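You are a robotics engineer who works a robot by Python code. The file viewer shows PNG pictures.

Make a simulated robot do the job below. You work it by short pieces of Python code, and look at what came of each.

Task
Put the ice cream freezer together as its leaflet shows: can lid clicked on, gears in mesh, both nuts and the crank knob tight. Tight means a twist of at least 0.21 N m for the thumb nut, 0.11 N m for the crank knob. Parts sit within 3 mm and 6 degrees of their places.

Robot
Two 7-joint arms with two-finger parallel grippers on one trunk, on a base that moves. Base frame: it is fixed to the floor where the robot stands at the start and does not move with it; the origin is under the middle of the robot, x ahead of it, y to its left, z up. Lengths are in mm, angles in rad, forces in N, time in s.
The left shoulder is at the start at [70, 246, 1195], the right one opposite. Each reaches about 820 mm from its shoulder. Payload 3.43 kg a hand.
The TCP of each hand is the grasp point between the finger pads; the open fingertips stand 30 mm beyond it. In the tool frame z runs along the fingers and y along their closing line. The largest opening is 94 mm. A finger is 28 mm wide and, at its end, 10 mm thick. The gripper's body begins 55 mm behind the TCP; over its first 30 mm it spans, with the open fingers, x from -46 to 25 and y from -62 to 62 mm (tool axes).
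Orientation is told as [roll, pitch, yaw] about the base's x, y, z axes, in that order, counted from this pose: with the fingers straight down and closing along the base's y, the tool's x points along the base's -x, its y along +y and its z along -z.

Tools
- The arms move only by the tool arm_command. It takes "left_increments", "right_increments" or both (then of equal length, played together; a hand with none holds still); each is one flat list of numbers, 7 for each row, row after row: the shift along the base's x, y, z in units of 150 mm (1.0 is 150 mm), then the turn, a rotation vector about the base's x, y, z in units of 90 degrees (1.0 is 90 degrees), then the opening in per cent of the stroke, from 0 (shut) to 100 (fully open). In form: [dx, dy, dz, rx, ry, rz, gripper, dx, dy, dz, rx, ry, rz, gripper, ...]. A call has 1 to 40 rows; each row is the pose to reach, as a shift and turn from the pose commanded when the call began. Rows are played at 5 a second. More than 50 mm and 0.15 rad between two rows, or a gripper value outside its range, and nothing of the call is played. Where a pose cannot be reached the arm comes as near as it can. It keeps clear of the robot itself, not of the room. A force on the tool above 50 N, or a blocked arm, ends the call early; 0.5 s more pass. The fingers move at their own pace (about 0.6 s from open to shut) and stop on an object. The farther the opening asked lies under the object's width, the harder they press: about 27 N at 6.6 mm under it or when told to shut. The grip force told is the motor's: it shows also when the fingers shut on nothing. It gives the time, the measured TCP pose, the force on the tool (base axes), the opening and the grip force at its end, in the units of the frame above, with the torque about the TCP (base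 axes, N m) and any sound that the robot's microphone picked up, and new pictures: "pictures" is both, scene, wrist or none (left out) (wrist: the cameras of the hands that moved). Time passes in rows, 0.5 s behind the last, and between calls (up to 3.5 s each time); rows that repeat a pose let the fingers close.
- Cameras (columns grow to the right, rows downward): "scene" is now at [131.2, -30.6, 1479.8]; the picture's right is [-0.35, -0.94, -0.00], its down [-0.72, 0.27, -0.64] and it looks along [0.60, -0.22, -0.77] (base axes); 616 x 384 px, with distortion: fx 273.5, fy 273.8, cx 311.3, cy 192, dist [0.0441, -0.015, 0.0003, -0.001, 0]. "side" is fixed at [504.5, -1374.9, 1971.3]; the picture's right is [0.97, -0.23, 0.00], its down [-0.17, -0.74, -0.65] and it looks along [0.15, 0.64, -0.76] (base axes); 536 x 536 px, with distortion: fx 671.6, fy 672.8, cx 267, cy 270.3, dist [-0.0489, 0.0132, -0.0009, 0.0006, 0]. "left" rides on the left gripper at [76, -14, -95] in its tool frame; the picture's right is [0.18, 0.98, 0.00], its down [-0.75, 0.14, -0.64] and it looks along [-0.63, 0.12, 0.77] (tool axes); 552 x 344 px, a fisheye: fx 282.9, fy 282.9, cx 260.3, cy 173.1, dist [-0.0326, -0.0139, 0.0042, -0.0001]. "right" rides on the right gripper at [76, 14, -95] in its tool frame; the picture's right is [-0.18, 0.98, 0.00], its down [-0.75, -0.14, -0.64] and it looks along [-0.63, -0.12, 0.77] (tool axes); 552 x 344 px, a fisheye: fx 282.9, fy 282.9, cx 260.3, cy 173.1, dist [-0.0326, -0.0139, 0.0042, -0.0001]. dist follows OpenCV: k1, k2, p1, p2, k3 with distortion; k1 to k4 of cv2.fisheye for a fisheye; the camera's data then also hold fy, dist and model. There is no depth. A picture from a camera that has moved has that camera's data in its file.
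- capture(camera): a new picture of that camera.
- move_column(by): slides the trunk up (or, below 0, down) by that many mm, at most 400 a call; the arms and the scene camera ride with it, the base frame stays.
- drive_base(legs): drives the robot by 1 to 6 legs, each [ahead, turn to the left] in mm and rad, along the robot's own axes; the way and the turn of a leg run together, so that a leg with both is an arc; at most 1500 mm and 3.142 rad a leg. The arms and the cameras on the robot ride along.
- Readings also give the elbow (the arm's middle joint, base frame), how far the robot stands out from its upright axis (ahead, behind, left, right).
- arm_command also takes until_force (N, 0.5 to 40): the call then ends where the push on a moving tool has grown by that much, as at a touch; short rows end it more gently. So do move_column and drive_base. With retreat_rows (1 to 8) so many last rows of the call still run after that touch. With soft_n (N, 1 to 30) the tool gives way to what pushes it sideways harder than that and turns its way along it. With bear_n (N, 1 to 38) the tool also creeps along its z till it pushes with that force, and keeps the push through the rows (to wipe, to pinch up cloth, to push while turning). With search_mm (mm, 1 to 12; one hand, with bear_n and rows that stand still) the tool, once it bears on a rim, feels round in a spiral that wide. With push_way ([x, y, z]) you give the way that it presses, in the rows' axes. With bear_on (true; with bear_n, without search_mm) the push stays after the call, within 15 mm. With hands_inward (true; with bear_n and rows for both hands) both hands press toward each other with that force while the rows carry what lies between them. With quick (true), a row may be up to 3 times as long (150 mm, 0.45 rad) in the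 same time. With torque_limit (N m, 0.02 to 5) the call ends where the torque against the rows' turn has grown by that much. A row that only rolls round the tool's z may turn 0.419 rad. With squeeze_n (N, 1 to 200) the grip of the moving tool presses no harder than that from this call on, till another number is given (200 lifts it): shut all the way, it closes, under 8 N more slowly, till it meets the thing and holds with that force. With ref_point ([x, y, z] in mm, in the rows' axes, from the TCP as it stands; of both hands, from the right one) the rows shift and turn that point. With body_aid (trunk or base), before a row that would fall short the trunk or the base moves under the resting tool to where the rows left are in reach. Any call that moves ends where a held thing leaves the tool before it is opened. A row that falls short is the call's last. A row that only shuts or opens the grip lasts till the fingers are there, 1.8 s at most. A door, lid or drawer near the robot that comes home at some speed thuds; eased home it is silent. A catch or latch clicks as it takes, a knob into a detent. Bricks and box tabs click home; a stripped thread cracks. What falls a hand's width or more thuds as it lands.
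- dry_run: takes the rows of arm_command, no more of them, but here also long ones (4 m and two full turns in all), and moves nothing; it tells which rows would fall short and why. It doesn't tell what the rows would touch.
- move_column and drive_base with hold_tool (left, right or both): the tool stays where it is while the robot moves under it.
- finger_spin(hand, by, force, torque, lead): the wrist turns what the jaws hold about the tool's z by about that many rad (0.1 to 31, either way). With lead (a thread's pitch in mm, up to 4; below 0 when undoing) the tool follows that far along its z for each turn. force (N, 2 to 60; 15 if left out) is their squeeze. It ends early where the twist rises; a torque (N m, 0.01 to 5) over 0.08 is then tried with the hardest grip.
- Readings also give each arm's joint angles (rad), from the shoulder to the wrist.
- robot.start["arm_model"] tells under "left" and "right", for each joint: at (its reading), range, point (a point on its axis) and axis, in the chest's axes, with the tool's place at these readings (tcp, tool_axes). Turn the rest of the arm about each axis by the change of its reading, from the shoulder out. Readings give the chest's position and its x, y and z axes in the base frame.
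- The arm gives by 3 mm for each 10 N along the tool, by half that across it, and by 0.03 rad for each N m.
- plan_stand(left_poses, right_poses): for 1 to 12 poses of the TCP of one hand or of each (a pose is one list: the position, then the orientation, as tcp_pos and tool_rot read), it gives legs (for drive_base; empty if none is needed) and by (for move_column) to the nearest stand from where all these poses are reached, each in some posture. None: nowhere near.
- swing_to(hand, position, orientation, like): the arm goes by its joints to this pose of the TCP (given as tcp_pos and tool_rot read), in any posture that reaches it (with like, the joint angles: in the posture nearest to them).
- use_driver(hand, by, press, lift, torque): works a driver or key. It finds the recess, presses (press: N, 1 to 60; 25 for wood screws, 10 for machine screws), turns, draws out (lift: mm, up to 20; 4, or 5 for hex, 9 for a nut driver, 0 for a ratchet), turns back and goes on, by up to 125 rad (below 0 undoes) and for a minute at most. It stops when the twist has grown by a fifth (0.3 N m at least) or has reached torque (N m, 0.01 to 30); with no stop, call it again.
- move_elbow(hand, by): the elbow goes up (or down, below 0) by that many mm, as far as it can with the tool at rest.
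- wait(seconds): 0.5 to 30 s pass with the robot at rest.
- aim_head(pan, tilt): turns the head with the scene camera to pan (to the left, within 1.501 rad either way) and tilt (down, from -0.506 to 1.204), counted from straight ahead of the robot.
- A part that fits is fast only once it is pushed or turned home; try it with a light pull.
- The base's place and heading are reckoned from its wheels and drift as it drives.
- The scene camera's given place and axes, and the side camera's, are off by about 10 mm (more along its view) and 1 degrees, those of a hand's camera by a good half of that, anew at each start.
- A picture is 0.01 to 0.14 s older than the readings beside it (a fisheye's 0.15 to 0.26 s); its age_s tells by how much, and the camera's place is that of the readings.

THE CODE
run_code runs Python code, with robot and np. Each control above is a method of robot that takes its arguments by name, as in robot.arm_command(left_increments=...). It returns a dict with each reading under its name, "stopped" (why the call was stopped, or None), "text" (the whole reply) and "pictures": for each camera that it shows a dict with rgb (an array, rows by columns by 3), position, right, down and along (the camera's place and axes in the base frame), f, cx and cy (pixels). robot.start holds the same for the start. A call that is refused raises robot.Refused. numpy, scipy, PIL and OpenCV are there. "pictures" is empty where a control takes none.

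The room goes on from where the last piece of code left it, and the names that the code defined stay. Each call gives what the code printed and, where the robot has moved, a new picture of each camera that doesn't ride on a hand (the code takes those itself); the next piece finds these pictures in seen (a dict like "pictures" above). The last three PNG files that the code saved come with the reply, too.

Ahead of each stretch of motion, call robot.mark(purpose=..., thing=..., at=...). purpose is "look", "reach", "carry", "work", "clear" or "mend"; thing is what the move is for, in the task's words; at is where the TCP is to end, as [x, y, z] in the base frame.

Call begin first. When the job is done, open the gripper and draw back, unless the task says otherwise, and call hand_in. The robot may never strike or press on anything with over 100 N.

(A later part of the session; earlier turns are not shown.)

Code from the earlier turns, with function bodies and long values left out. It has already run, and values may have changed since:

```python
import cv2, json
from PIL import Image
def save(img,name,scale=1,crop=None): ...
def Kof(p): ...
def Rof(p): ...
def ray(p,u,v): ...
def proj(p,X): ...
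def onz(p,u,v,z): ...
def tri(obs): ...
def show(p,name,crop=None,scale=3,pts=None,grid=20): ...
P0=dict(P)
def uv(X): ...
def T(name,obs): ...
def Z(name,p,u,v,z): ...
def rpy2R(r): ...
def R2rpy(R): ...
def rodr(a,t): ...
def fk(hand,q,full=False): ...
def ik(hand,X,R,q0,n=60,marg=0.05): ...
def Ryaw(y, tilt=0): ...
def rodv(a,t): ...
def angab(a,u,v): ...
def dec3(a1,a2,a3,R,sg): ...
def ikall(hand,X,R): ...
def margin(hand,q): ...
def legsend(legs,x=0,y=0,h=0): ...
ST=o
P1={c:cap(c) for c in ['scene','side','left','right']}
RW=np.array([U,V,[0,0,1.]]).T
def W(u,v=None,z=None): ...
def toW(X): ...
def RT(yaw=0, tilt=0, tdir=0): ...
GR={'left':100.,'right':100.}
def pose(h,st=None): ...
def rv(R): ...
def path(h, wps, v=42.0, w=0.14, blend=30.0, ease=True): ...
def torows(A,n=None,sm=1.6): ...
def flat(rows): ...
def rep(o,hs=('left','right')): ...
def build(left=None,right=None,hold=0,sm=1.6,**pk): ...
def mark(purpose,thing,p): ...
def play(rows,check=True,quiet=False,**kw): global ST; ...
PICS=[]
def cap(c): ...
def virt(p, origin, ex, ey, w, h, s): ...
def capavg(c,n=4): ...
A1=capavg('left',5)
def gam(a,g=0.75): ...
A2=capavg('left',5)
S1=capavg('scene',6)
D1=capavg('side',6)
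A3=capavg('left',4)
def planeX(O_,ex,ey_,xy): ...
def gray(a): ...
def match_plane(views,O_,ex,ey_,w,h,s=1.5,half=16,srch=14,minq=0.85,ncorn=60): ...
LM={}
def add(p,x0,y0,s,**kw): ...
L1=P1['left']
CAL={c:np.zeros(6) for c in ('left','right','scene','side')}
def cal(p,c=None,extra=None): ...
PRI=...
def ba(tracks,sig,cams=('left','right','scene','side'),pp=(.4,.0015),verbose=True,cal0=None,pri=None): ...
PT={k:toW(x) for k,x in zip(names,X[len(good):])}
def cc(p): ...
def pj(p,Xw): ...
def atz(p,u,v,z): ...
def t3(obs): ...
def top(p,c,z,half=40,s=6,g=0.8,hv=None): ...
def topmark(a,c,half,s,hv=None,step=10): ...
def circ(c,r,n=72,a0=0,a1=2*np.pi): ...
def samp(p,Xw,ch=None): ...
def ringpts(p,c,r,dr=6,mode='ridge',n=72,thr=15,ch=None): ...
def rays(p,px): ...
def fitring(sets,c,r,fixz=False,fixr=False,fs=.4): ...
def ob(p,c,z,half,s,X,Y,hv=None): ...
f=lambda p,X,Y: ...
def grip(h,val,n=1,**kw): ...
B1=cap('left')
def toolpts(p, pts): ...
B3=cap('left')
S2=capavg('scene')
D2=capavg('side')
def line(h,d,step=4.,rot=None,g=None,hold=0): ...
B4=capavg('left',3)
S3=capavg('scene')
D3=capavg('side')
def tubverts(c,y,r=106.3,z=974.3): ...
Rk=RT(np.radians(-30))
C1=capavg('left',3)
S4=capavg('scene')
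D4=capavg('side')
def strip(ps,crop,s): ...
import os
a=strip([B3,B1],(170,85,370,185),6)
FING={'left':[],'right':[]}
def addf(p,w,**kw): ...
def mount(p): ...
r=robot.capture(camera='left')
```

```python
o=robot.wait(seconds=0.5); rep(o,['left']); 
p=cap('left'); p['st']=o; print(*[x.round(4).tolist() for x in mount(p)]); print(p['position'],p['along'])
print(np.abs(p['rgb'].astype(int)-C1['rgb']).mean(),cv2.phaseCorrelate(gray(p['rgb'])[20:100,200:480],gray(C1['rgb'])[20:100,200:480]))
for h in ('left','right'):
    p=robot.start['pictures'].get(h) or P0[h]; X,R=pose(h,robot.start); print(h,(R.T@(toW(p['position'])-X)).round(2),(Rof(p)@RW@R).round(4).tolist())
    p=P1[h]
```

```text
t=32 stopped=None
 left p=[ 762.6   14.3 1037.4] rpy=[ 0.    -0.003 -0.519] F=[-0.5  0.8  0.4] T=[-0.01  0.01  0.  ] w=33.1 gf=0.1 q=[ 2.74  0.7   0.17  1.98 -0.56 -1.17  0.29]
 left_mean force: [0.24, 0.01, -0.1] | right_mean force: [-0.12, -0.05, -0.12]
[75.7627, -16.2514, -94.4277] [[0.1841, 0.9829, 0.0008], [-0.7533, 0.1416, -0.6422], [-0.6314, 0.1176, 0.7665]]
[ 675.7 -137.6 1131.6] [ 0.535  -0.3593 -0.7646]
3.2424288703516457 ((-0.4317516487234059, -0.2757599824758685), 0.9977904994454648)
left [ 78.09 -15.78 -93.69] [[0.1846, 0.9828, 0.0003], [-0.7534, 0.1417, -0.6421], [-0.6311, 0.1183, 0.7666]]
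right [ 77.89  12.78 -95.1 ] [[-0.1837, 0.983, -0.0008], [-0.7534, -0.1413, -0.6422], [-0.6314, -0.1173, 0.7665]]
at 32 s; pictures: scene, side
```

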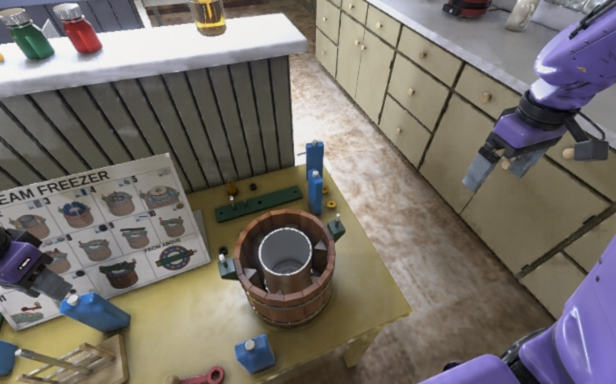

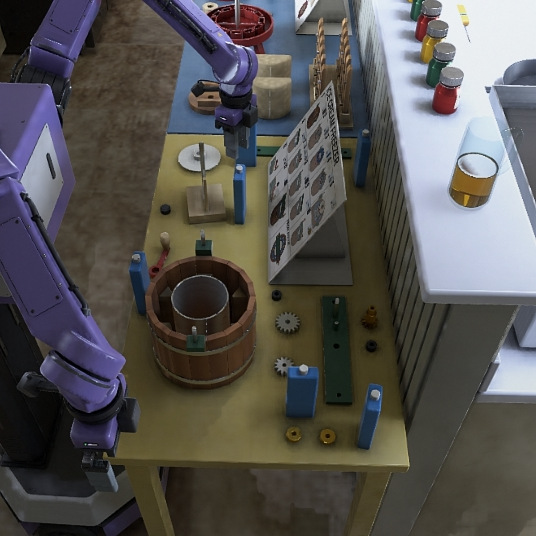

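```python
ST=o
def orth(R): u,s,vt=np.linalg.svd(np.array(R,float)); return u@vt
MT={'left':np.array([76.3,-14.3,-95.]),'right':np.array([76.3,14.0,-95.])}
MR={'left':orth([[.1839,.9829,0],[-.7536,.1410,-.6420],[-.6310,.1181,.7667]]),'right':orth([[-.1839,.9829,0],[-.7536,-.1410,-.6420],[-.6310,-.1181,.7667]])}
def renom(p):
    h=p['cam']
    if h not in MT or p.get('renom'): return p
    Rb=Rof(p).T@MR[h]; Xb=np.array(p['position'])-Rb@MT[h]
    if 'st' in p:
        X2=np.array(p['st'][h+'_tcp_pos']); R2=rpy2R(p['st'][h+'_tool_rot'])
        if np.linalg.norm(X2-Xb)<6: Xb=(Xb+X2)/2; Rb=orth(Rb+R2)
    p['position']=Xb+Rb@MT[h]; p['right'],p['down'],p['along']=MR[h]@Rb.T; p['renom']=True; return p
for p in PICS+[L1,P1['right']]: renom(p); p['extra']=None
_cap=cap
def cap(c): return renom(_cap(c))
def truemount(h,c=None):
    c=CAL[h] if c is None else c
    return MT[h]+MR[h].T@c[:3],cv2.Rodrigues(c[3:]*1.0)[0]@MR[h]
def toolof(p):
    q=cc(p); t,M=truemount(p['cam']); Rb=Rof(q).T@M; return toW(q['position']-Rb@t),RW.T@Rb
def ptool(p,pts,c=None):
    t,M=truemount(p['cam'],c); q=dict(p); q['position']=t; q['right'],q['down'],q['along']=M; return proj(q,pts)
FP=np.array([14,1,30, 12,20,5.])
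def fres(C,fp):
    r=[]
    for h in FING:
        for p,w,k,px in FING[h]:
            b=fp[:3] if k[0]=='t' else fp[3:]; sg=1 if k[1]=='r' else -1
            r.append((ptool(p,[[b[0],sg*(w/2+b[1]),b[2]]],C[h])[0]-px)/.5)
    return np.concatenate(r+[(fp[:3]-[14,0,30])/[1.,2,.7]])
CAMS=['left','right','scene','side']
def ba2(tracks,sig,it=8,verbose=True,cal0=None,pri=None):
    pri=pri or PRI; pics=[]
    for t in tracks:
        for o in t:
            if not any(o[0] is p for p in pics): pics.append(o[0])
    obs=[np.array([(i,o[1],o[2],sig[i]) for i,t in enumerate(tracks) for o in t if o[0] is p]) for p in pics]
    X=np.array([tri([(cc(o[0]),o[1],o[2]) for o in t])[0] for t in tracks]); C={c:CAL[c].copy() for c in CAMS}; E=np.zeros((len(pics),6)); fp=FP.copy()
    n0=30;n1=n0+6*len(pics);N=n1+X.size; hs=np.array([.01]*3+[1e-5]*3)
    for k in range(it):
        H=np.zeros((N,N));g=np.zeros(N); ds=[]
        for j,p in enumerate(pics):
            o=obs[j]; ii=o[:,0].astype(int); c=C[p['cam']]+E[j]; q=cal(p,c); f0=proj(q,X[ii]); d=f0-o[:,1:3]; ds.append(np.linalg.norm(d,axis=1))
            Jc=np.stack([(proj(cal(p,c+np.eye(6)[a]*hs[a]),X[ii])-f0)/hs[a] for a in range(6)],2); Jx=np.stack([(proj(q,X[ii]+np.eye(3)[a]*.01)-f0)/.01 for a in range(3)],2)
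            w=1/o[:,3]**2/(1+(ds[-1]/o[:,3]/(2.5 if k>1 else 10))**2); ci=CAMS.index(p['cam'])*6
            for m,i in enumerate(ii):
                J=np.hstack([Jc[m],Jc[m],Jx[m]]); idx=np.r_[ci:ci+6,n0+6*j:n0+6*j+6,n1+3*i:n1+3*i+3]
                H[np.ix_(idx,idx)]+=w[m]*J.T@J; g[idx]+=w[m]*J.T@d[m]
            s=np.array(p.get('pp',[.8]*3+[.002]*3 if p['cam'] in MT else ([.8]*3+[.0015]*3 if p['cam']=='scene' else [.02]*3+[2e-5]*3))); idx=np.arange(n0+6*j,n0+6*j+6); H[idx,idx]+=1/s**2; g[idx]+=E[j]/s**2
        for i,c in enumerate(CAMS):
            s=np.array(pri[c]); idx=np.arange(6*i,6*i+6); H[idx,idx]+=1/s**2; g[idx]+=(C[c]-(cal0[c] if cal0 else 0))/s**2
        ff=lambda x: fres({'left':x[:6],'right':x[6:12]},x[12:]); x=np.r_[C['left'],C['right'],fp]; r0=ff(x); h=np.r_[hs,hs,[.01]*6]
        J=np.stack([(ff(x+np.eye(18)[a]*h[a])-r0)/h[a] for a in range(18)],1); idx=np.r_[0:12,24:30]; H[np.ix_(idx,idx)]+=J.T@J; g[idx]+=J.T@r0
        H[np.arange(24,30),np.arange(24,30)]+=1e-4; H[np.arange(n1,N),np.arange(n1,N)]+=1e-5
        dx=-np.linalg.solve(H,g)
        for i,c in enumerate(CAMS): C[c]+=dx[6*i:6*i+6]
        fp+=dx[24:30]; E+=dx[n0:n1].reshape(-1,6); X=X+dx[n1:].reshape(-1,3)
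    cov=np.sqrt(np.diag(np.linalg.inv(H))[:30])
    if verbose:
        for i,c in enumerate(CAMS): print(c,C[c][:3].round(1),C[c][3:].round(4),'+-',cov[6*i:6*i+3].round(1),cov[6*i+3:6*i+6].round(4))
        print('finger',fp.round(1),'res',np.abs(r0).max().round(1),np.std(r0).round(2))
        for j,p in enumerate(pics): print(' ',p['cam'],p.get('id'),len(ds[j]),'med %.2f max %.2f'%(np.median(ds[j]),ds[j].max()),E[j,:3].round(1),E[j,3:].round(4))
    return C,E,X,pics,fp
def commit(res,names,n0):
    global FP
    C,E,X,pics,fp=res; FP=fp
    for c in C: CAL[c]=C[c].copy()
    for p,e in zip(pics,E): p['extra']=e
    for k,x in zip(names,X[n0:]): PT[k]=toW(x)
def match2(views,O_,ex,ey_,w,h,**kw):
    vs=[cc(v) for v in views]; tr=match_plane(vs,O_,ex,ey_,w,h,**kw)
    return [[(views[[o[0] is v for v in vs].index(True)],o[1],o[2]) for o in t] for t in tr]
nl=np.array([0.868,0.026,-0.495]);nl/=np.linalg.norm(nl); exl=np.cross(nl,[0,0,1.]);exl/=np.linalg.norm(exl); eyl=np.cross(nl,exl); print(exl,eyl)
OL=np.array([896.8,39.6,918.6])-exl*165-eyl*160
TR=match2([A2,C1,A1,A3,L1,S1,B1,B3,B4,S4],OL,exl,eyl,410,300,srch=10,minq=.88,ncorn=70); print(len(TR))
good=[t for t in TR if max(t3(t)[1])<4]; print(len(good))
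add(C1,0,0,2.5,cap2=(644,252),sp1=(313,416),bg=(259,472),sg=(169,498))
add(B3,170,85,6,bg=(756,100),barL=(1006,328)); add(B3,0,0,2,sp1=(668,157),studL=(676,36))
add(B4,0,0,2.5,studL=(1291,402),barL=(919,536),eLin=(1010,124),eLon=(1173,98),eLif=(1028,334))
add(B1,0,0,2,cap2=(945,339))
names=[k for k in LM if len(LM[k])>1]
res=ba2(good+[LM[k] for k in names],[.25]*len(good)+[.45]*len(names))
for k,x in zip(names,res[2][len(good):]): print(k,toW(x).round(1),end='; ')
```

```text
[ 0.02994049 -0.99955168  0.        ] [-0.49499469 -0.01482703 -0.86876948]
128
127
left [ 0.6 -0.3  3.6] [-0.0049 -0.0034  0.0002] +- [0.3 0.8 0.9] [0.0026 0.0018 0.0012]
right [0. 0. 0.] [0. 0. 0.] +- [4. 4. 4.] [0.008 0.008 0.008]
scene [ 0.5 -2.1 -3.8] [-0.0125 -0.0018  0.0098] +- [1.4 1.8 1.6] [0.0029 0.0024 0.0017]
side [17.7 -8.5  8.4] [-0.0081 -0.0055  0.0057] +- [5.2 5.6 4.1] [0.0039 0.0037 0.003 ]
finger [12.9  0.7 29.8 13.4 14.3  0.7] res 2.2 1.04
  left 2 119 med 0.06 max 0.54 [ 0.4 -0.3 -0.1] [ 0.0003 -0.0015  0.0001]
  left 14 86 med 0.07 max 1.30 [-0.1 -0.2  1. ] [-0.0022 -0.0005 -0.0007]
  left 5 91 med 0.07 max 1.00 [-0.2  0.8  0.3] [ 0.0083 -0.0053  0.0039]
  scene 3 82 med 0.09 max 1.11 [ 0.  -0.2 -0. ] [ 0.0003 -0.0001 -0.0001]
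  left 6 58 med 0.06 max 0.36 [ 0.  -0.  -0.6] [-0.0008  0.0014 -0.0018]
  left 8 125 med 0.06 max 0.62 [ 0.  -0.4  0.1] [-0.0009 -0.0009 -0.0016]
  left 1 114 med 0.07 max 1.23 [ 0.2  0.5 -0.8] [-0.0019  0.0038 -0.    ]
  left None 122 med 0.08 max 0.61 [0.4 1.2 0.3] [ 0.0001  0.0016 -0.0018]
  left 11 37 med 0.08 max 0.42 [-0.9 -0.8  0.1] [-0.0026  0.0012  0.0016]
  scene 15 73 med 0.06 max 0.35 [-0.   0.2 -0. ] [-0.0004  0.0001  0.0002]
  side 4 20 med 0.14 max 0.73 [ 0. -0.  0.] [-0. -0.  0.]
sp1 [ 859.8 -242.6  811. ]; sp2 [1062.  -371.8  809.3]; pin_top [1063.3 -306.7  851.5]; barC [ 987.7 -376.6  807.6]; barL [ 987.8 -257.8  807.3]; barR [ 987.9 -494.6  807.9]; nut1 [ 898.6 -583.3  811.1]; cap5 [ 910.2 -530.2  958.1]; cap1 [ 570.4 -273.8  958.5]; studL [ 711.1 -264.7 1029.2]; studR [ 716.5 -500.8 1029.5]; post [ 987.2 -299.   868.3]; hub [ 581.3 -182.8  812.7]; sg [ 878.6 -428.6  809.5]; bg [ 885.  -317.7  809.7]; idl [ 987.7 -333.3  832. ]; eLin [ 695.5 -278.7  988.2]; eLon [ 694.4 -251.7  988.8]; eLof [ 726.6 -251.3  988.5]; eLif [ 726.8 -278.   988.5]; cap2 [766.   11.3 957.6];
at 32 s; pictures: none, as the robot has not moved
```

```python
commit(res,names,len(good))
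for p in (D2,D3,D4,S2,S3): p['extra']=None
print(truemount('left')[0])
X,R=toolof(C1); print(X,R2rpy(R))
def rel(h,wps,**kw):
    p,R=pose(h); return build(**{h:[(p+np.array(w[0],float),*w[1:]) for w in wps]},**kw)
d=PT['cap2']-X
mark('reach','ice pack',[*PT['cap2'][:2],978])
play(rel('left',[([d[0],d[1],-30],Rk,33,30),([d[0],d[1],985-X[2]],Rk,33,20)]))
play(line('left',[0,0,-14],2),until_force=2.5)
C2=cap('left'); print(toolof(C2)[0])
show(C2,'a.png',(130,0,400,250),4,pts=np.vstack([pj(C2,circ(PT['cap2'],8,16)),ptool(C2,[[0,0,30],[0,0,20]])]))
```

```text
[ 74.40339079 -13.35032916 -92.06989363]
[ 762.67375189   13.50896596 1036.0154835 ] [ 6.22027602e-05 -1.03602084e-03 -5.19093479e-01]
t=34 stopped=None
 left p=[766.5  11.6 985.1] rpy=[-0.002 -0.002 -0.528] F=[-0.1 -0.2  0.6] T=[-0.   -0.02 -0.01] w=31.2 gf=0.0 q=[ 2.6   0.69  0.18  1.97 -0.68 -1.03  0.28]
 left joints allow a turn about the tool's z of: [3.665, -3.84]
t=35 stopped=stopped in row 6 (left hand): the force on the tool changed by as much as was asked; the commanded pose now lies on the row's line, as far along as the tool got
 left p=[766.1  11.2 977. ] rpy=[ 0.     0.    -0.528] F=[-0.4  0.6  0.7] T=[ 0.02  0.01 -0.01] w=31.3 gf=0.6 q=[ 2.58  0.69  0.18  1.97 -0.69 -1.01  0.28]
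 left joints allow a turn about the tool's z of: [3.665, -3.84] | stopped in row 6 (left hand): the force on the tool changed by as much as was asked; the commanded pose now lies on the row's line, as far along as the tool got
[765.66255712  10.88327366 977.44668075]
at 35 s; pictures: scene, side, a.png
```

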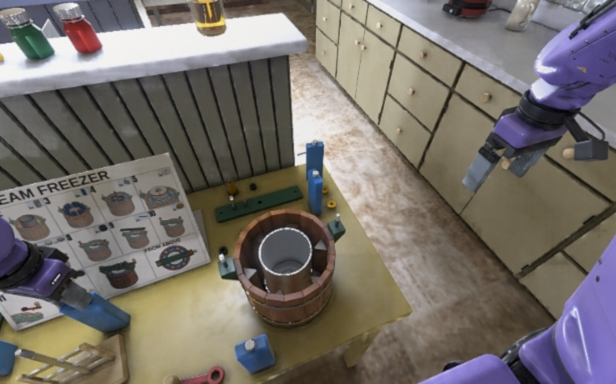

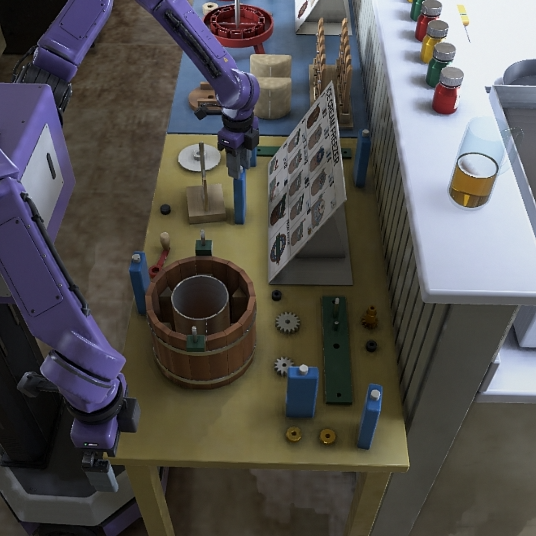

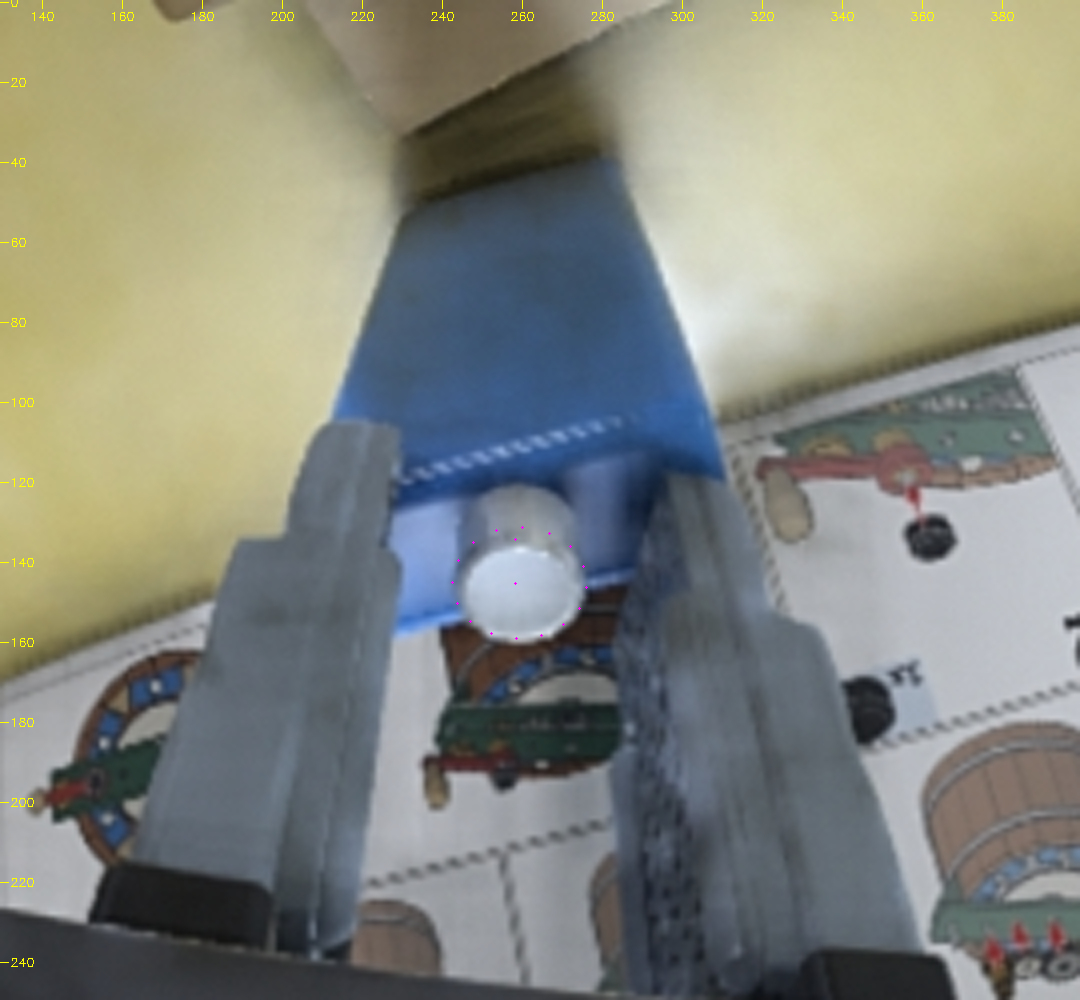

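```python
TUB=((PT['studL']+PT['studR'])/2)[:2]; TY=np.arctan2(PT['studR'][0]-PT['studL'][0],PT['studL'][1]-PT['studR'][1]); print(TUB,np.degrees(TY))
Xl=res[2][:len(good)]@RW; c=Xl.mean(0); nl=np.linalg.svd(Xl-c)[2][2]; nl*=np.sign(nl[0]); print(c,nl,np.std((Xl-c)@nl))
exl=np.cross(nl,[0,0,1.]);exl/=np.linalg.norm(exl); eyl=np.cross(nl,exl); OL=c-exl*(198-c[1])-eyl*((1048-c[2])/-eyl[2]); print(OL)
ims=[gam(virt(cc(p),OL+exl*275+eyl*190,exl,eyl,110,90,6)) for p in (A2,A1,B4,B3)]
Image.fromarray(np.vstack([np.hstack(ims[:2]),np.hstack(ims[2:])])).save('a.png')
def boxpts(c,yaw,z,L=54,Wd=22,n=10):
    e1=np.array([np.cos(yaw),np.sin(yaw)]);e2=np.array([-e1[1],e1[0]]); o=[]
    for s in np.linspace(-.5,.5,n):
        for sg in (-.5,.5): o+=[c[:2]+e1*L*s+e2*Wd*sg,c[:2]+e1*L*sg+e2*Wd*s]
    return np.c_[np.array(o),np.full(len(o),z)]
def draw(a,c,half,s,pts,hv=None,col=(255,0,255)):
    hv=hv or half
    for q in pts: cv2.circle(a,(int(round((c[1]+hv-q[1])*s)),int(round((c[0]+half-q[0])*s))),1,col,-1)
    return a
c2=PT['cap2']
Image.fromarray(np.hstack([draw(topmark(top(p,c2,946,40,6),c2,40,6),c2,40,6,boxpts(c2,np.radians(87.2),946)) for p in (C1,B1,A2)])).save('b.png')
```

```text
[ 713.79336023 -382.7484187 ] 1.3240956605531686
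[896.92917587  37.31480591 912.23591177] [ 0.86508188  0.0231934  -0.50109422] 0.1995718222207298
[ 971.20681087  200.04917193 1048.        ]
at 35 s; pictures: a.png, b.png
```

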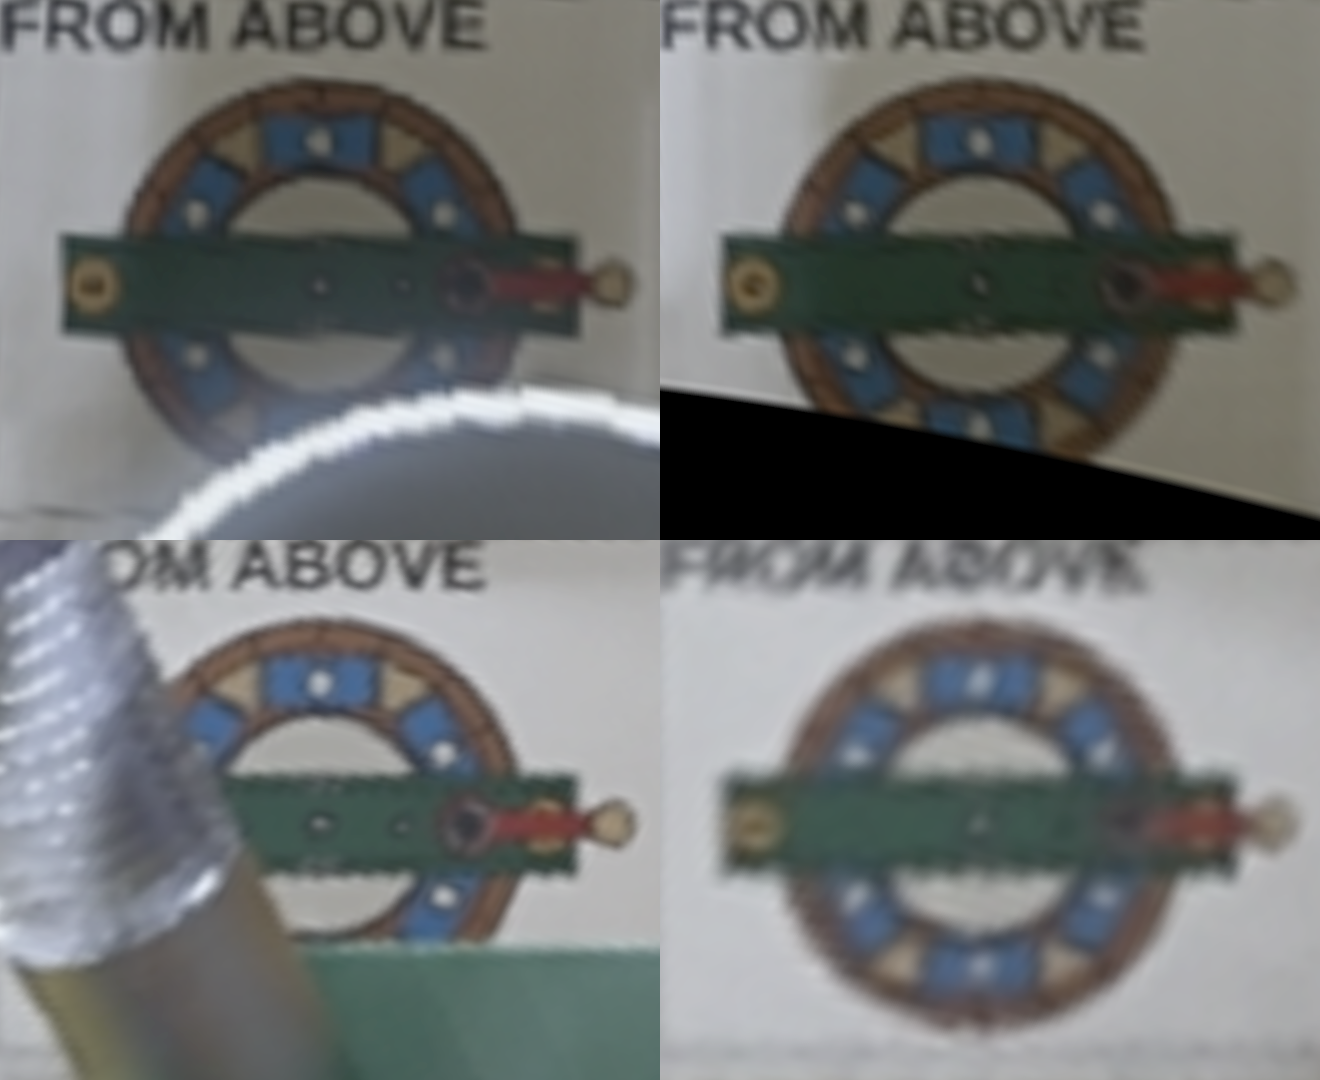

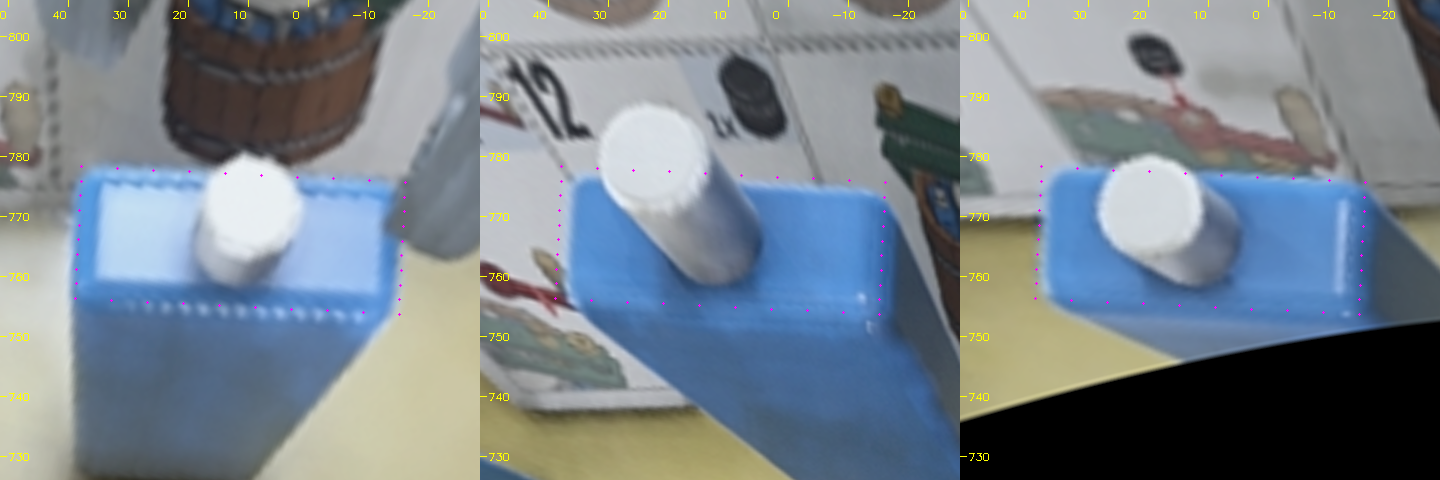

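```python
def slot(k,z,r=74.): a=TY+np.radians(k); return np.array([TUB[0]+r*np.cos(a),TUB[1]+r*np.sin(a),z])
mark('reach','ice pack',[*PT['cap2'][:2],978])
grip('left',0)
C3=cap('left'); 
Image.fromarray(draw(topmark(top(C3,c2,946,40,6),c2,40,6),c2,40,6,boxpts(c2,np.radians(87.2),946))).save('b.png')
assert ST['left_gripper_width']>10
p,R=pose('left'); Rs=RT(np.radians(-30+(151.3-87.2)))
mark('carry','ice pack',slot(60,998))
play(build(left=[([p[0],p[1],1030],None,0,30),([p[0]+5,p[1]-20,1185],RT(np.radians(-15)),0),([772,-270,1188],Rs,0),(slot(60,1165),None,0,25)],hold=1))
C4=capavg('left',2); S5=capavg('scene',3); D5=capavg('side',3)
X,R=toolof(C4); print(X,R2rpy(R))
def packpts(c,yaw): return np.vstack([boxpts(c,yaw,c[2]-30),boxpts(c,yaw,c[2]-177)])
pts=np.vstack([packpts(X,np.radians(151.3)),tubverts(TUB,TY,z=970.5),tubverts(TUB,TY,96,z=970.5)])
show(C4,'a.png',(130,0,400,200),4,pts=pj(C4,pts)); show(S5,'c.png',(200,120,350,330),5,pts=pj(S5,pts))
```

```text
t=36 stopped=None
 left p=[766.2  11.2 977.4] rpy=[ 0.     0.    -0.528] F=[0.1 0.7 1.1] T=[0.02 0.06 0.01] w=15.4 gf=27.2 q=[ 2.58  0.69  0.18  1.97 -0.69 -1.01  0.28]
 left joints allow a turn about the tool's z of: [3.665, -3.84] | left_mean force: [0.05, 0.13, 1.05] | right_mean force: [0.08, 0.01, 0.06]
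t=40 stopped=None
 left p=[ 749.9 -316.1 1165.6] rpy=[0.    0.002 0.6  ] F=[ 0.3 -0.1 -1.7] T=[ 0.01  0.01 -0.02] w=15.4 gf=26.9 q=[ 2.74 -0.12  0.66  1.56  0.25 -1.42  1.74]
 left joints allow a turn about the tool's z of: [6.283, -1.047]
[ 749.91467624 -316.73056742 1165.69828191] [-2.88973626e-04  1.62434268e-03  5.99415711e-01]
at 40 s; pictures: scene, side, b.png, a.png, c.png
```

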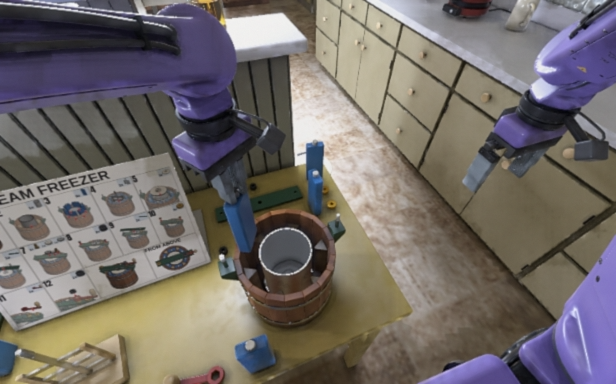

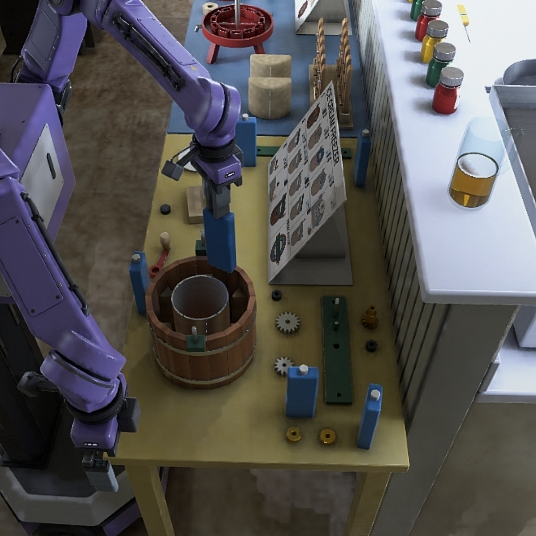

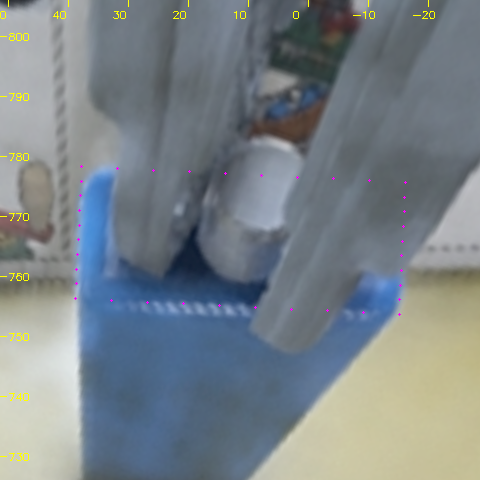

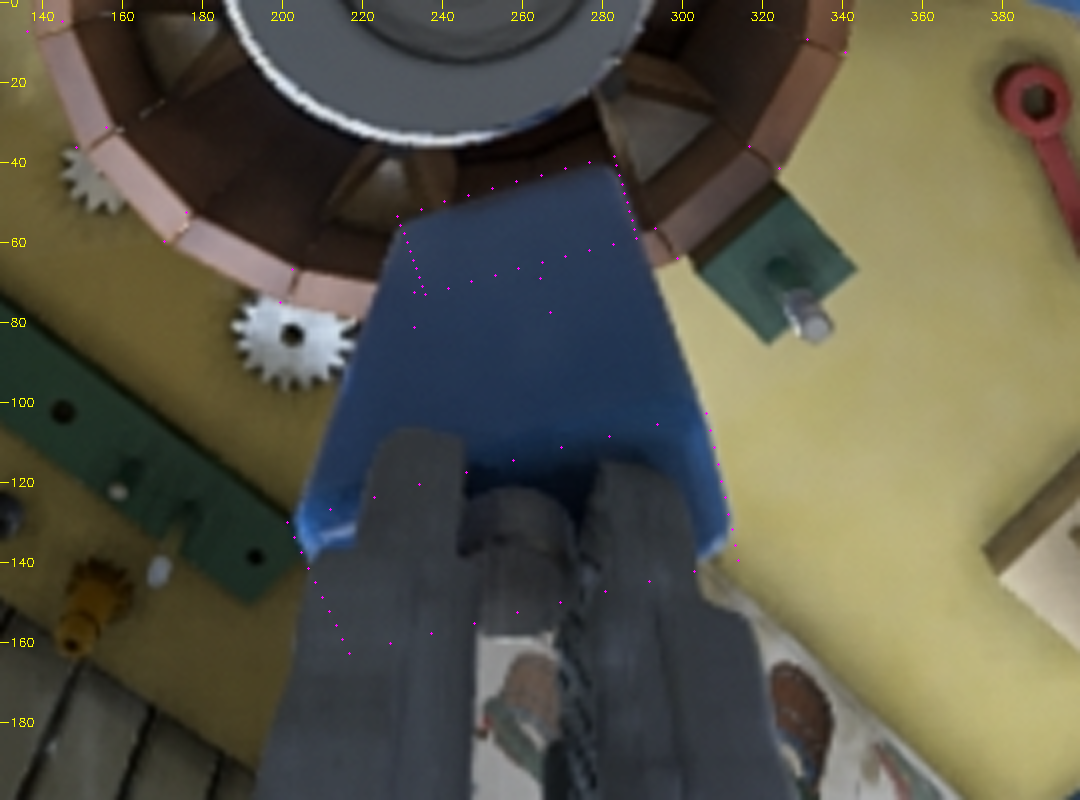

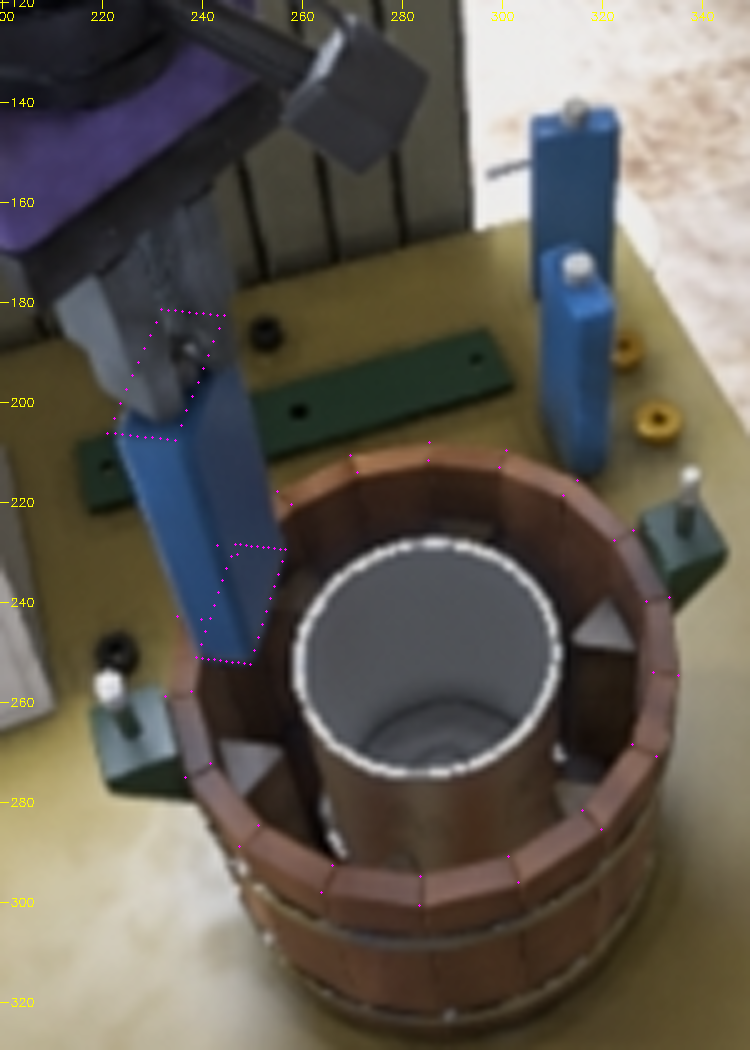

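```python
def sinkpack(h,X,k,dxy=(0,0),rot=None):
    s=slot(k,997.7)+np.r_[dxy,0]; d=s-X; mark('carry','ice pack',s); rot=np.zeros(3) if rot is None else rot
    n=int((X[2]-992)/5); zs=np.linspace(0,992-X[2],n+1)[1:]; f=np.minimum(1,np.arange(1,n+1)/2)
    r=np.c_[d[0]*f,d[1]*f,zs,np.outer(f,rot),np.zeros(n)]
    return play({h:r},until_force=4)
sinkpack('left',X,60)
C5=capavg('left',2); X,R=toolof(C5); print(X,R2rpy(R))
pts=np.vstack([boxpts(slot(60,0),np.radians(151.3),967),tubverts(TUB,TY,z=970.5),tubverts(TUB,TY,96,z=970.5)])
show(C5,'a.png',scale=2.4,pts=pj(C5,pts))
```

```text
t=47 stopped=stopped in row 34 (left hand): the force on the tool changed by as much as was asked; the commanded pose now lies on the row's line, as far along as the tool got
 left p=[ 748.9 -319.4 1000.7] rpy=[0.002 0.    0.6  ] F=[ 1.4  0.4 -2.9] T=[ 0.05 -0.01  0.02] w=15.4 gf=26.5 q=[ 2.49 -0.23  0.59  1.69 -0.01 -0.94  1.65]
 left joints allow a turn about the tool's z of: [6.109, 0.0] | stopped in row 34 (left hand): the force on the tool changed by as much as was asked; the commanded pose now lies on the row's line, as far along as the tool got
[ 749.50191217 -319.30226658  999.88158621] [1.86866039e-03 4.05271025e-04 6.00252406e-01]
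at 47 s; pictures: scene, side, a.png
```

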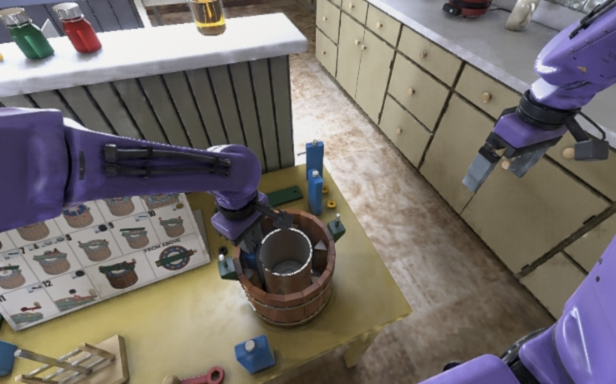

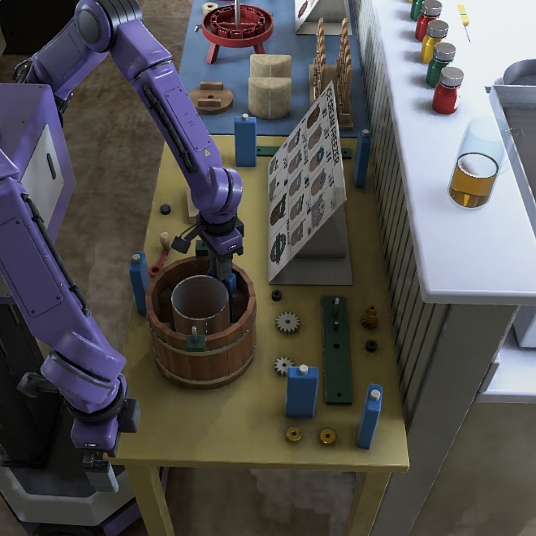

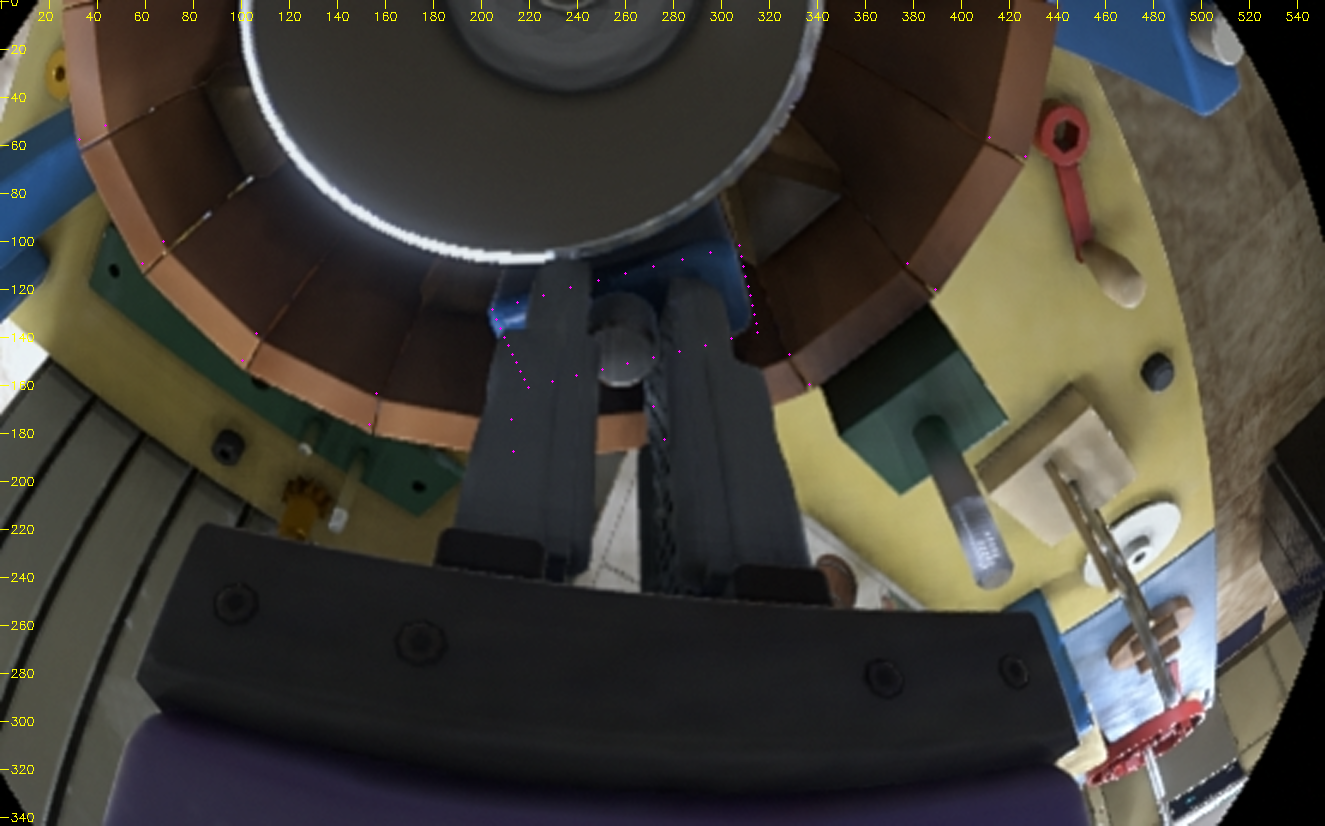

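```python
add(C1,0,0,2.5,cap3=(1246,133)); add(L1,0,0,2,cap3=(1046,241)); add(A1,0,0,2,cap3=(1017,120)); LM['cap3'].append((D1,244.5,114.6))
c3,e=t3(LM['cap3']); print(c3,e)
def release(h,dz=-1.5,g=33):
    r=np.array([[0,0,dz,0,0,0,GR[h]],[0,0,dz,0,0,0,g],[0,0,dz,0,0,0,g]],float); return play({h:r},check=False,quiet=True)
p,R=pose('left'); mark('clear','ice pack',p+[0,0,80])
release('left'); rep(ST,['left'])
mark('reach','ice pack',[c3[0],c3[1],978])
play(build(left=[([p[0],p[1],1035],None,33,25),([p[0]+10,p[1]+10,1095],None),([c3[0],c3[1]-70,1085],RT(0)),([c3[0],c3[1],1030],RT(0),33,30)]))
E1=capavg('left',2); S6=capavg('scene',4); D6=capavg('side',3)
Image.fromarray(draw(topmark(top(E1,c3,946,40,6),c3,40,6),c3,40,6,boxpts(c3,0,946))).save('b.png')
show(E1,'a.png',scale=2)
def slotview(p,s=4.5,z=967):
    a=topmark(top(p,TUB,z,115,s),TUB,115,s,step=20)
    for k in range(0,360,60): draw(a,TUB,115,s,boxpts(slot(k,0),TY+np.radians(k+90),z))
    return a
Image.fromarray(slotview(S6)).save('c.png')
```

```text
[770.9 217.  953.6] [0.3, 2.7, 0.8, 2.6]
t=48 stopped=None
 left p=[ 751.2 -321.7  999.7] rpy=[-0.009  0.     0.6  ] F=[ 2.7 -3.9  2.4] T=[-0.06 -0.07 -0.02] w=30.0 gf=0.0 q=[ 2.49 -0.23  0.59  1.69 -0.01 -0.93  1.65]
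 left joints allow a turn about the tool's z of: [6.109, 0.0] | left_mean force: [0.78, -4.78, 2.35] | right_mean force: [0.67, 0.03, 0.28]
t=52 stopped=None
 left p=[ 766.9  221.7 1027.4] rpy=[ 0.009  0.003 -0.   ] F=[-0.2  0.   0.3] T=[ 0.01 -0.02  0.04] w=31.1 gf=0.0 q=[ 2.85  0.99 -0.11  1.62 -0.61 -1.37  0.39]
 left joints allow a turn about the tool's z of: [3.665, -3.665]
at 52 s; pictures: scene, side, b.png, a.png, c.png
```

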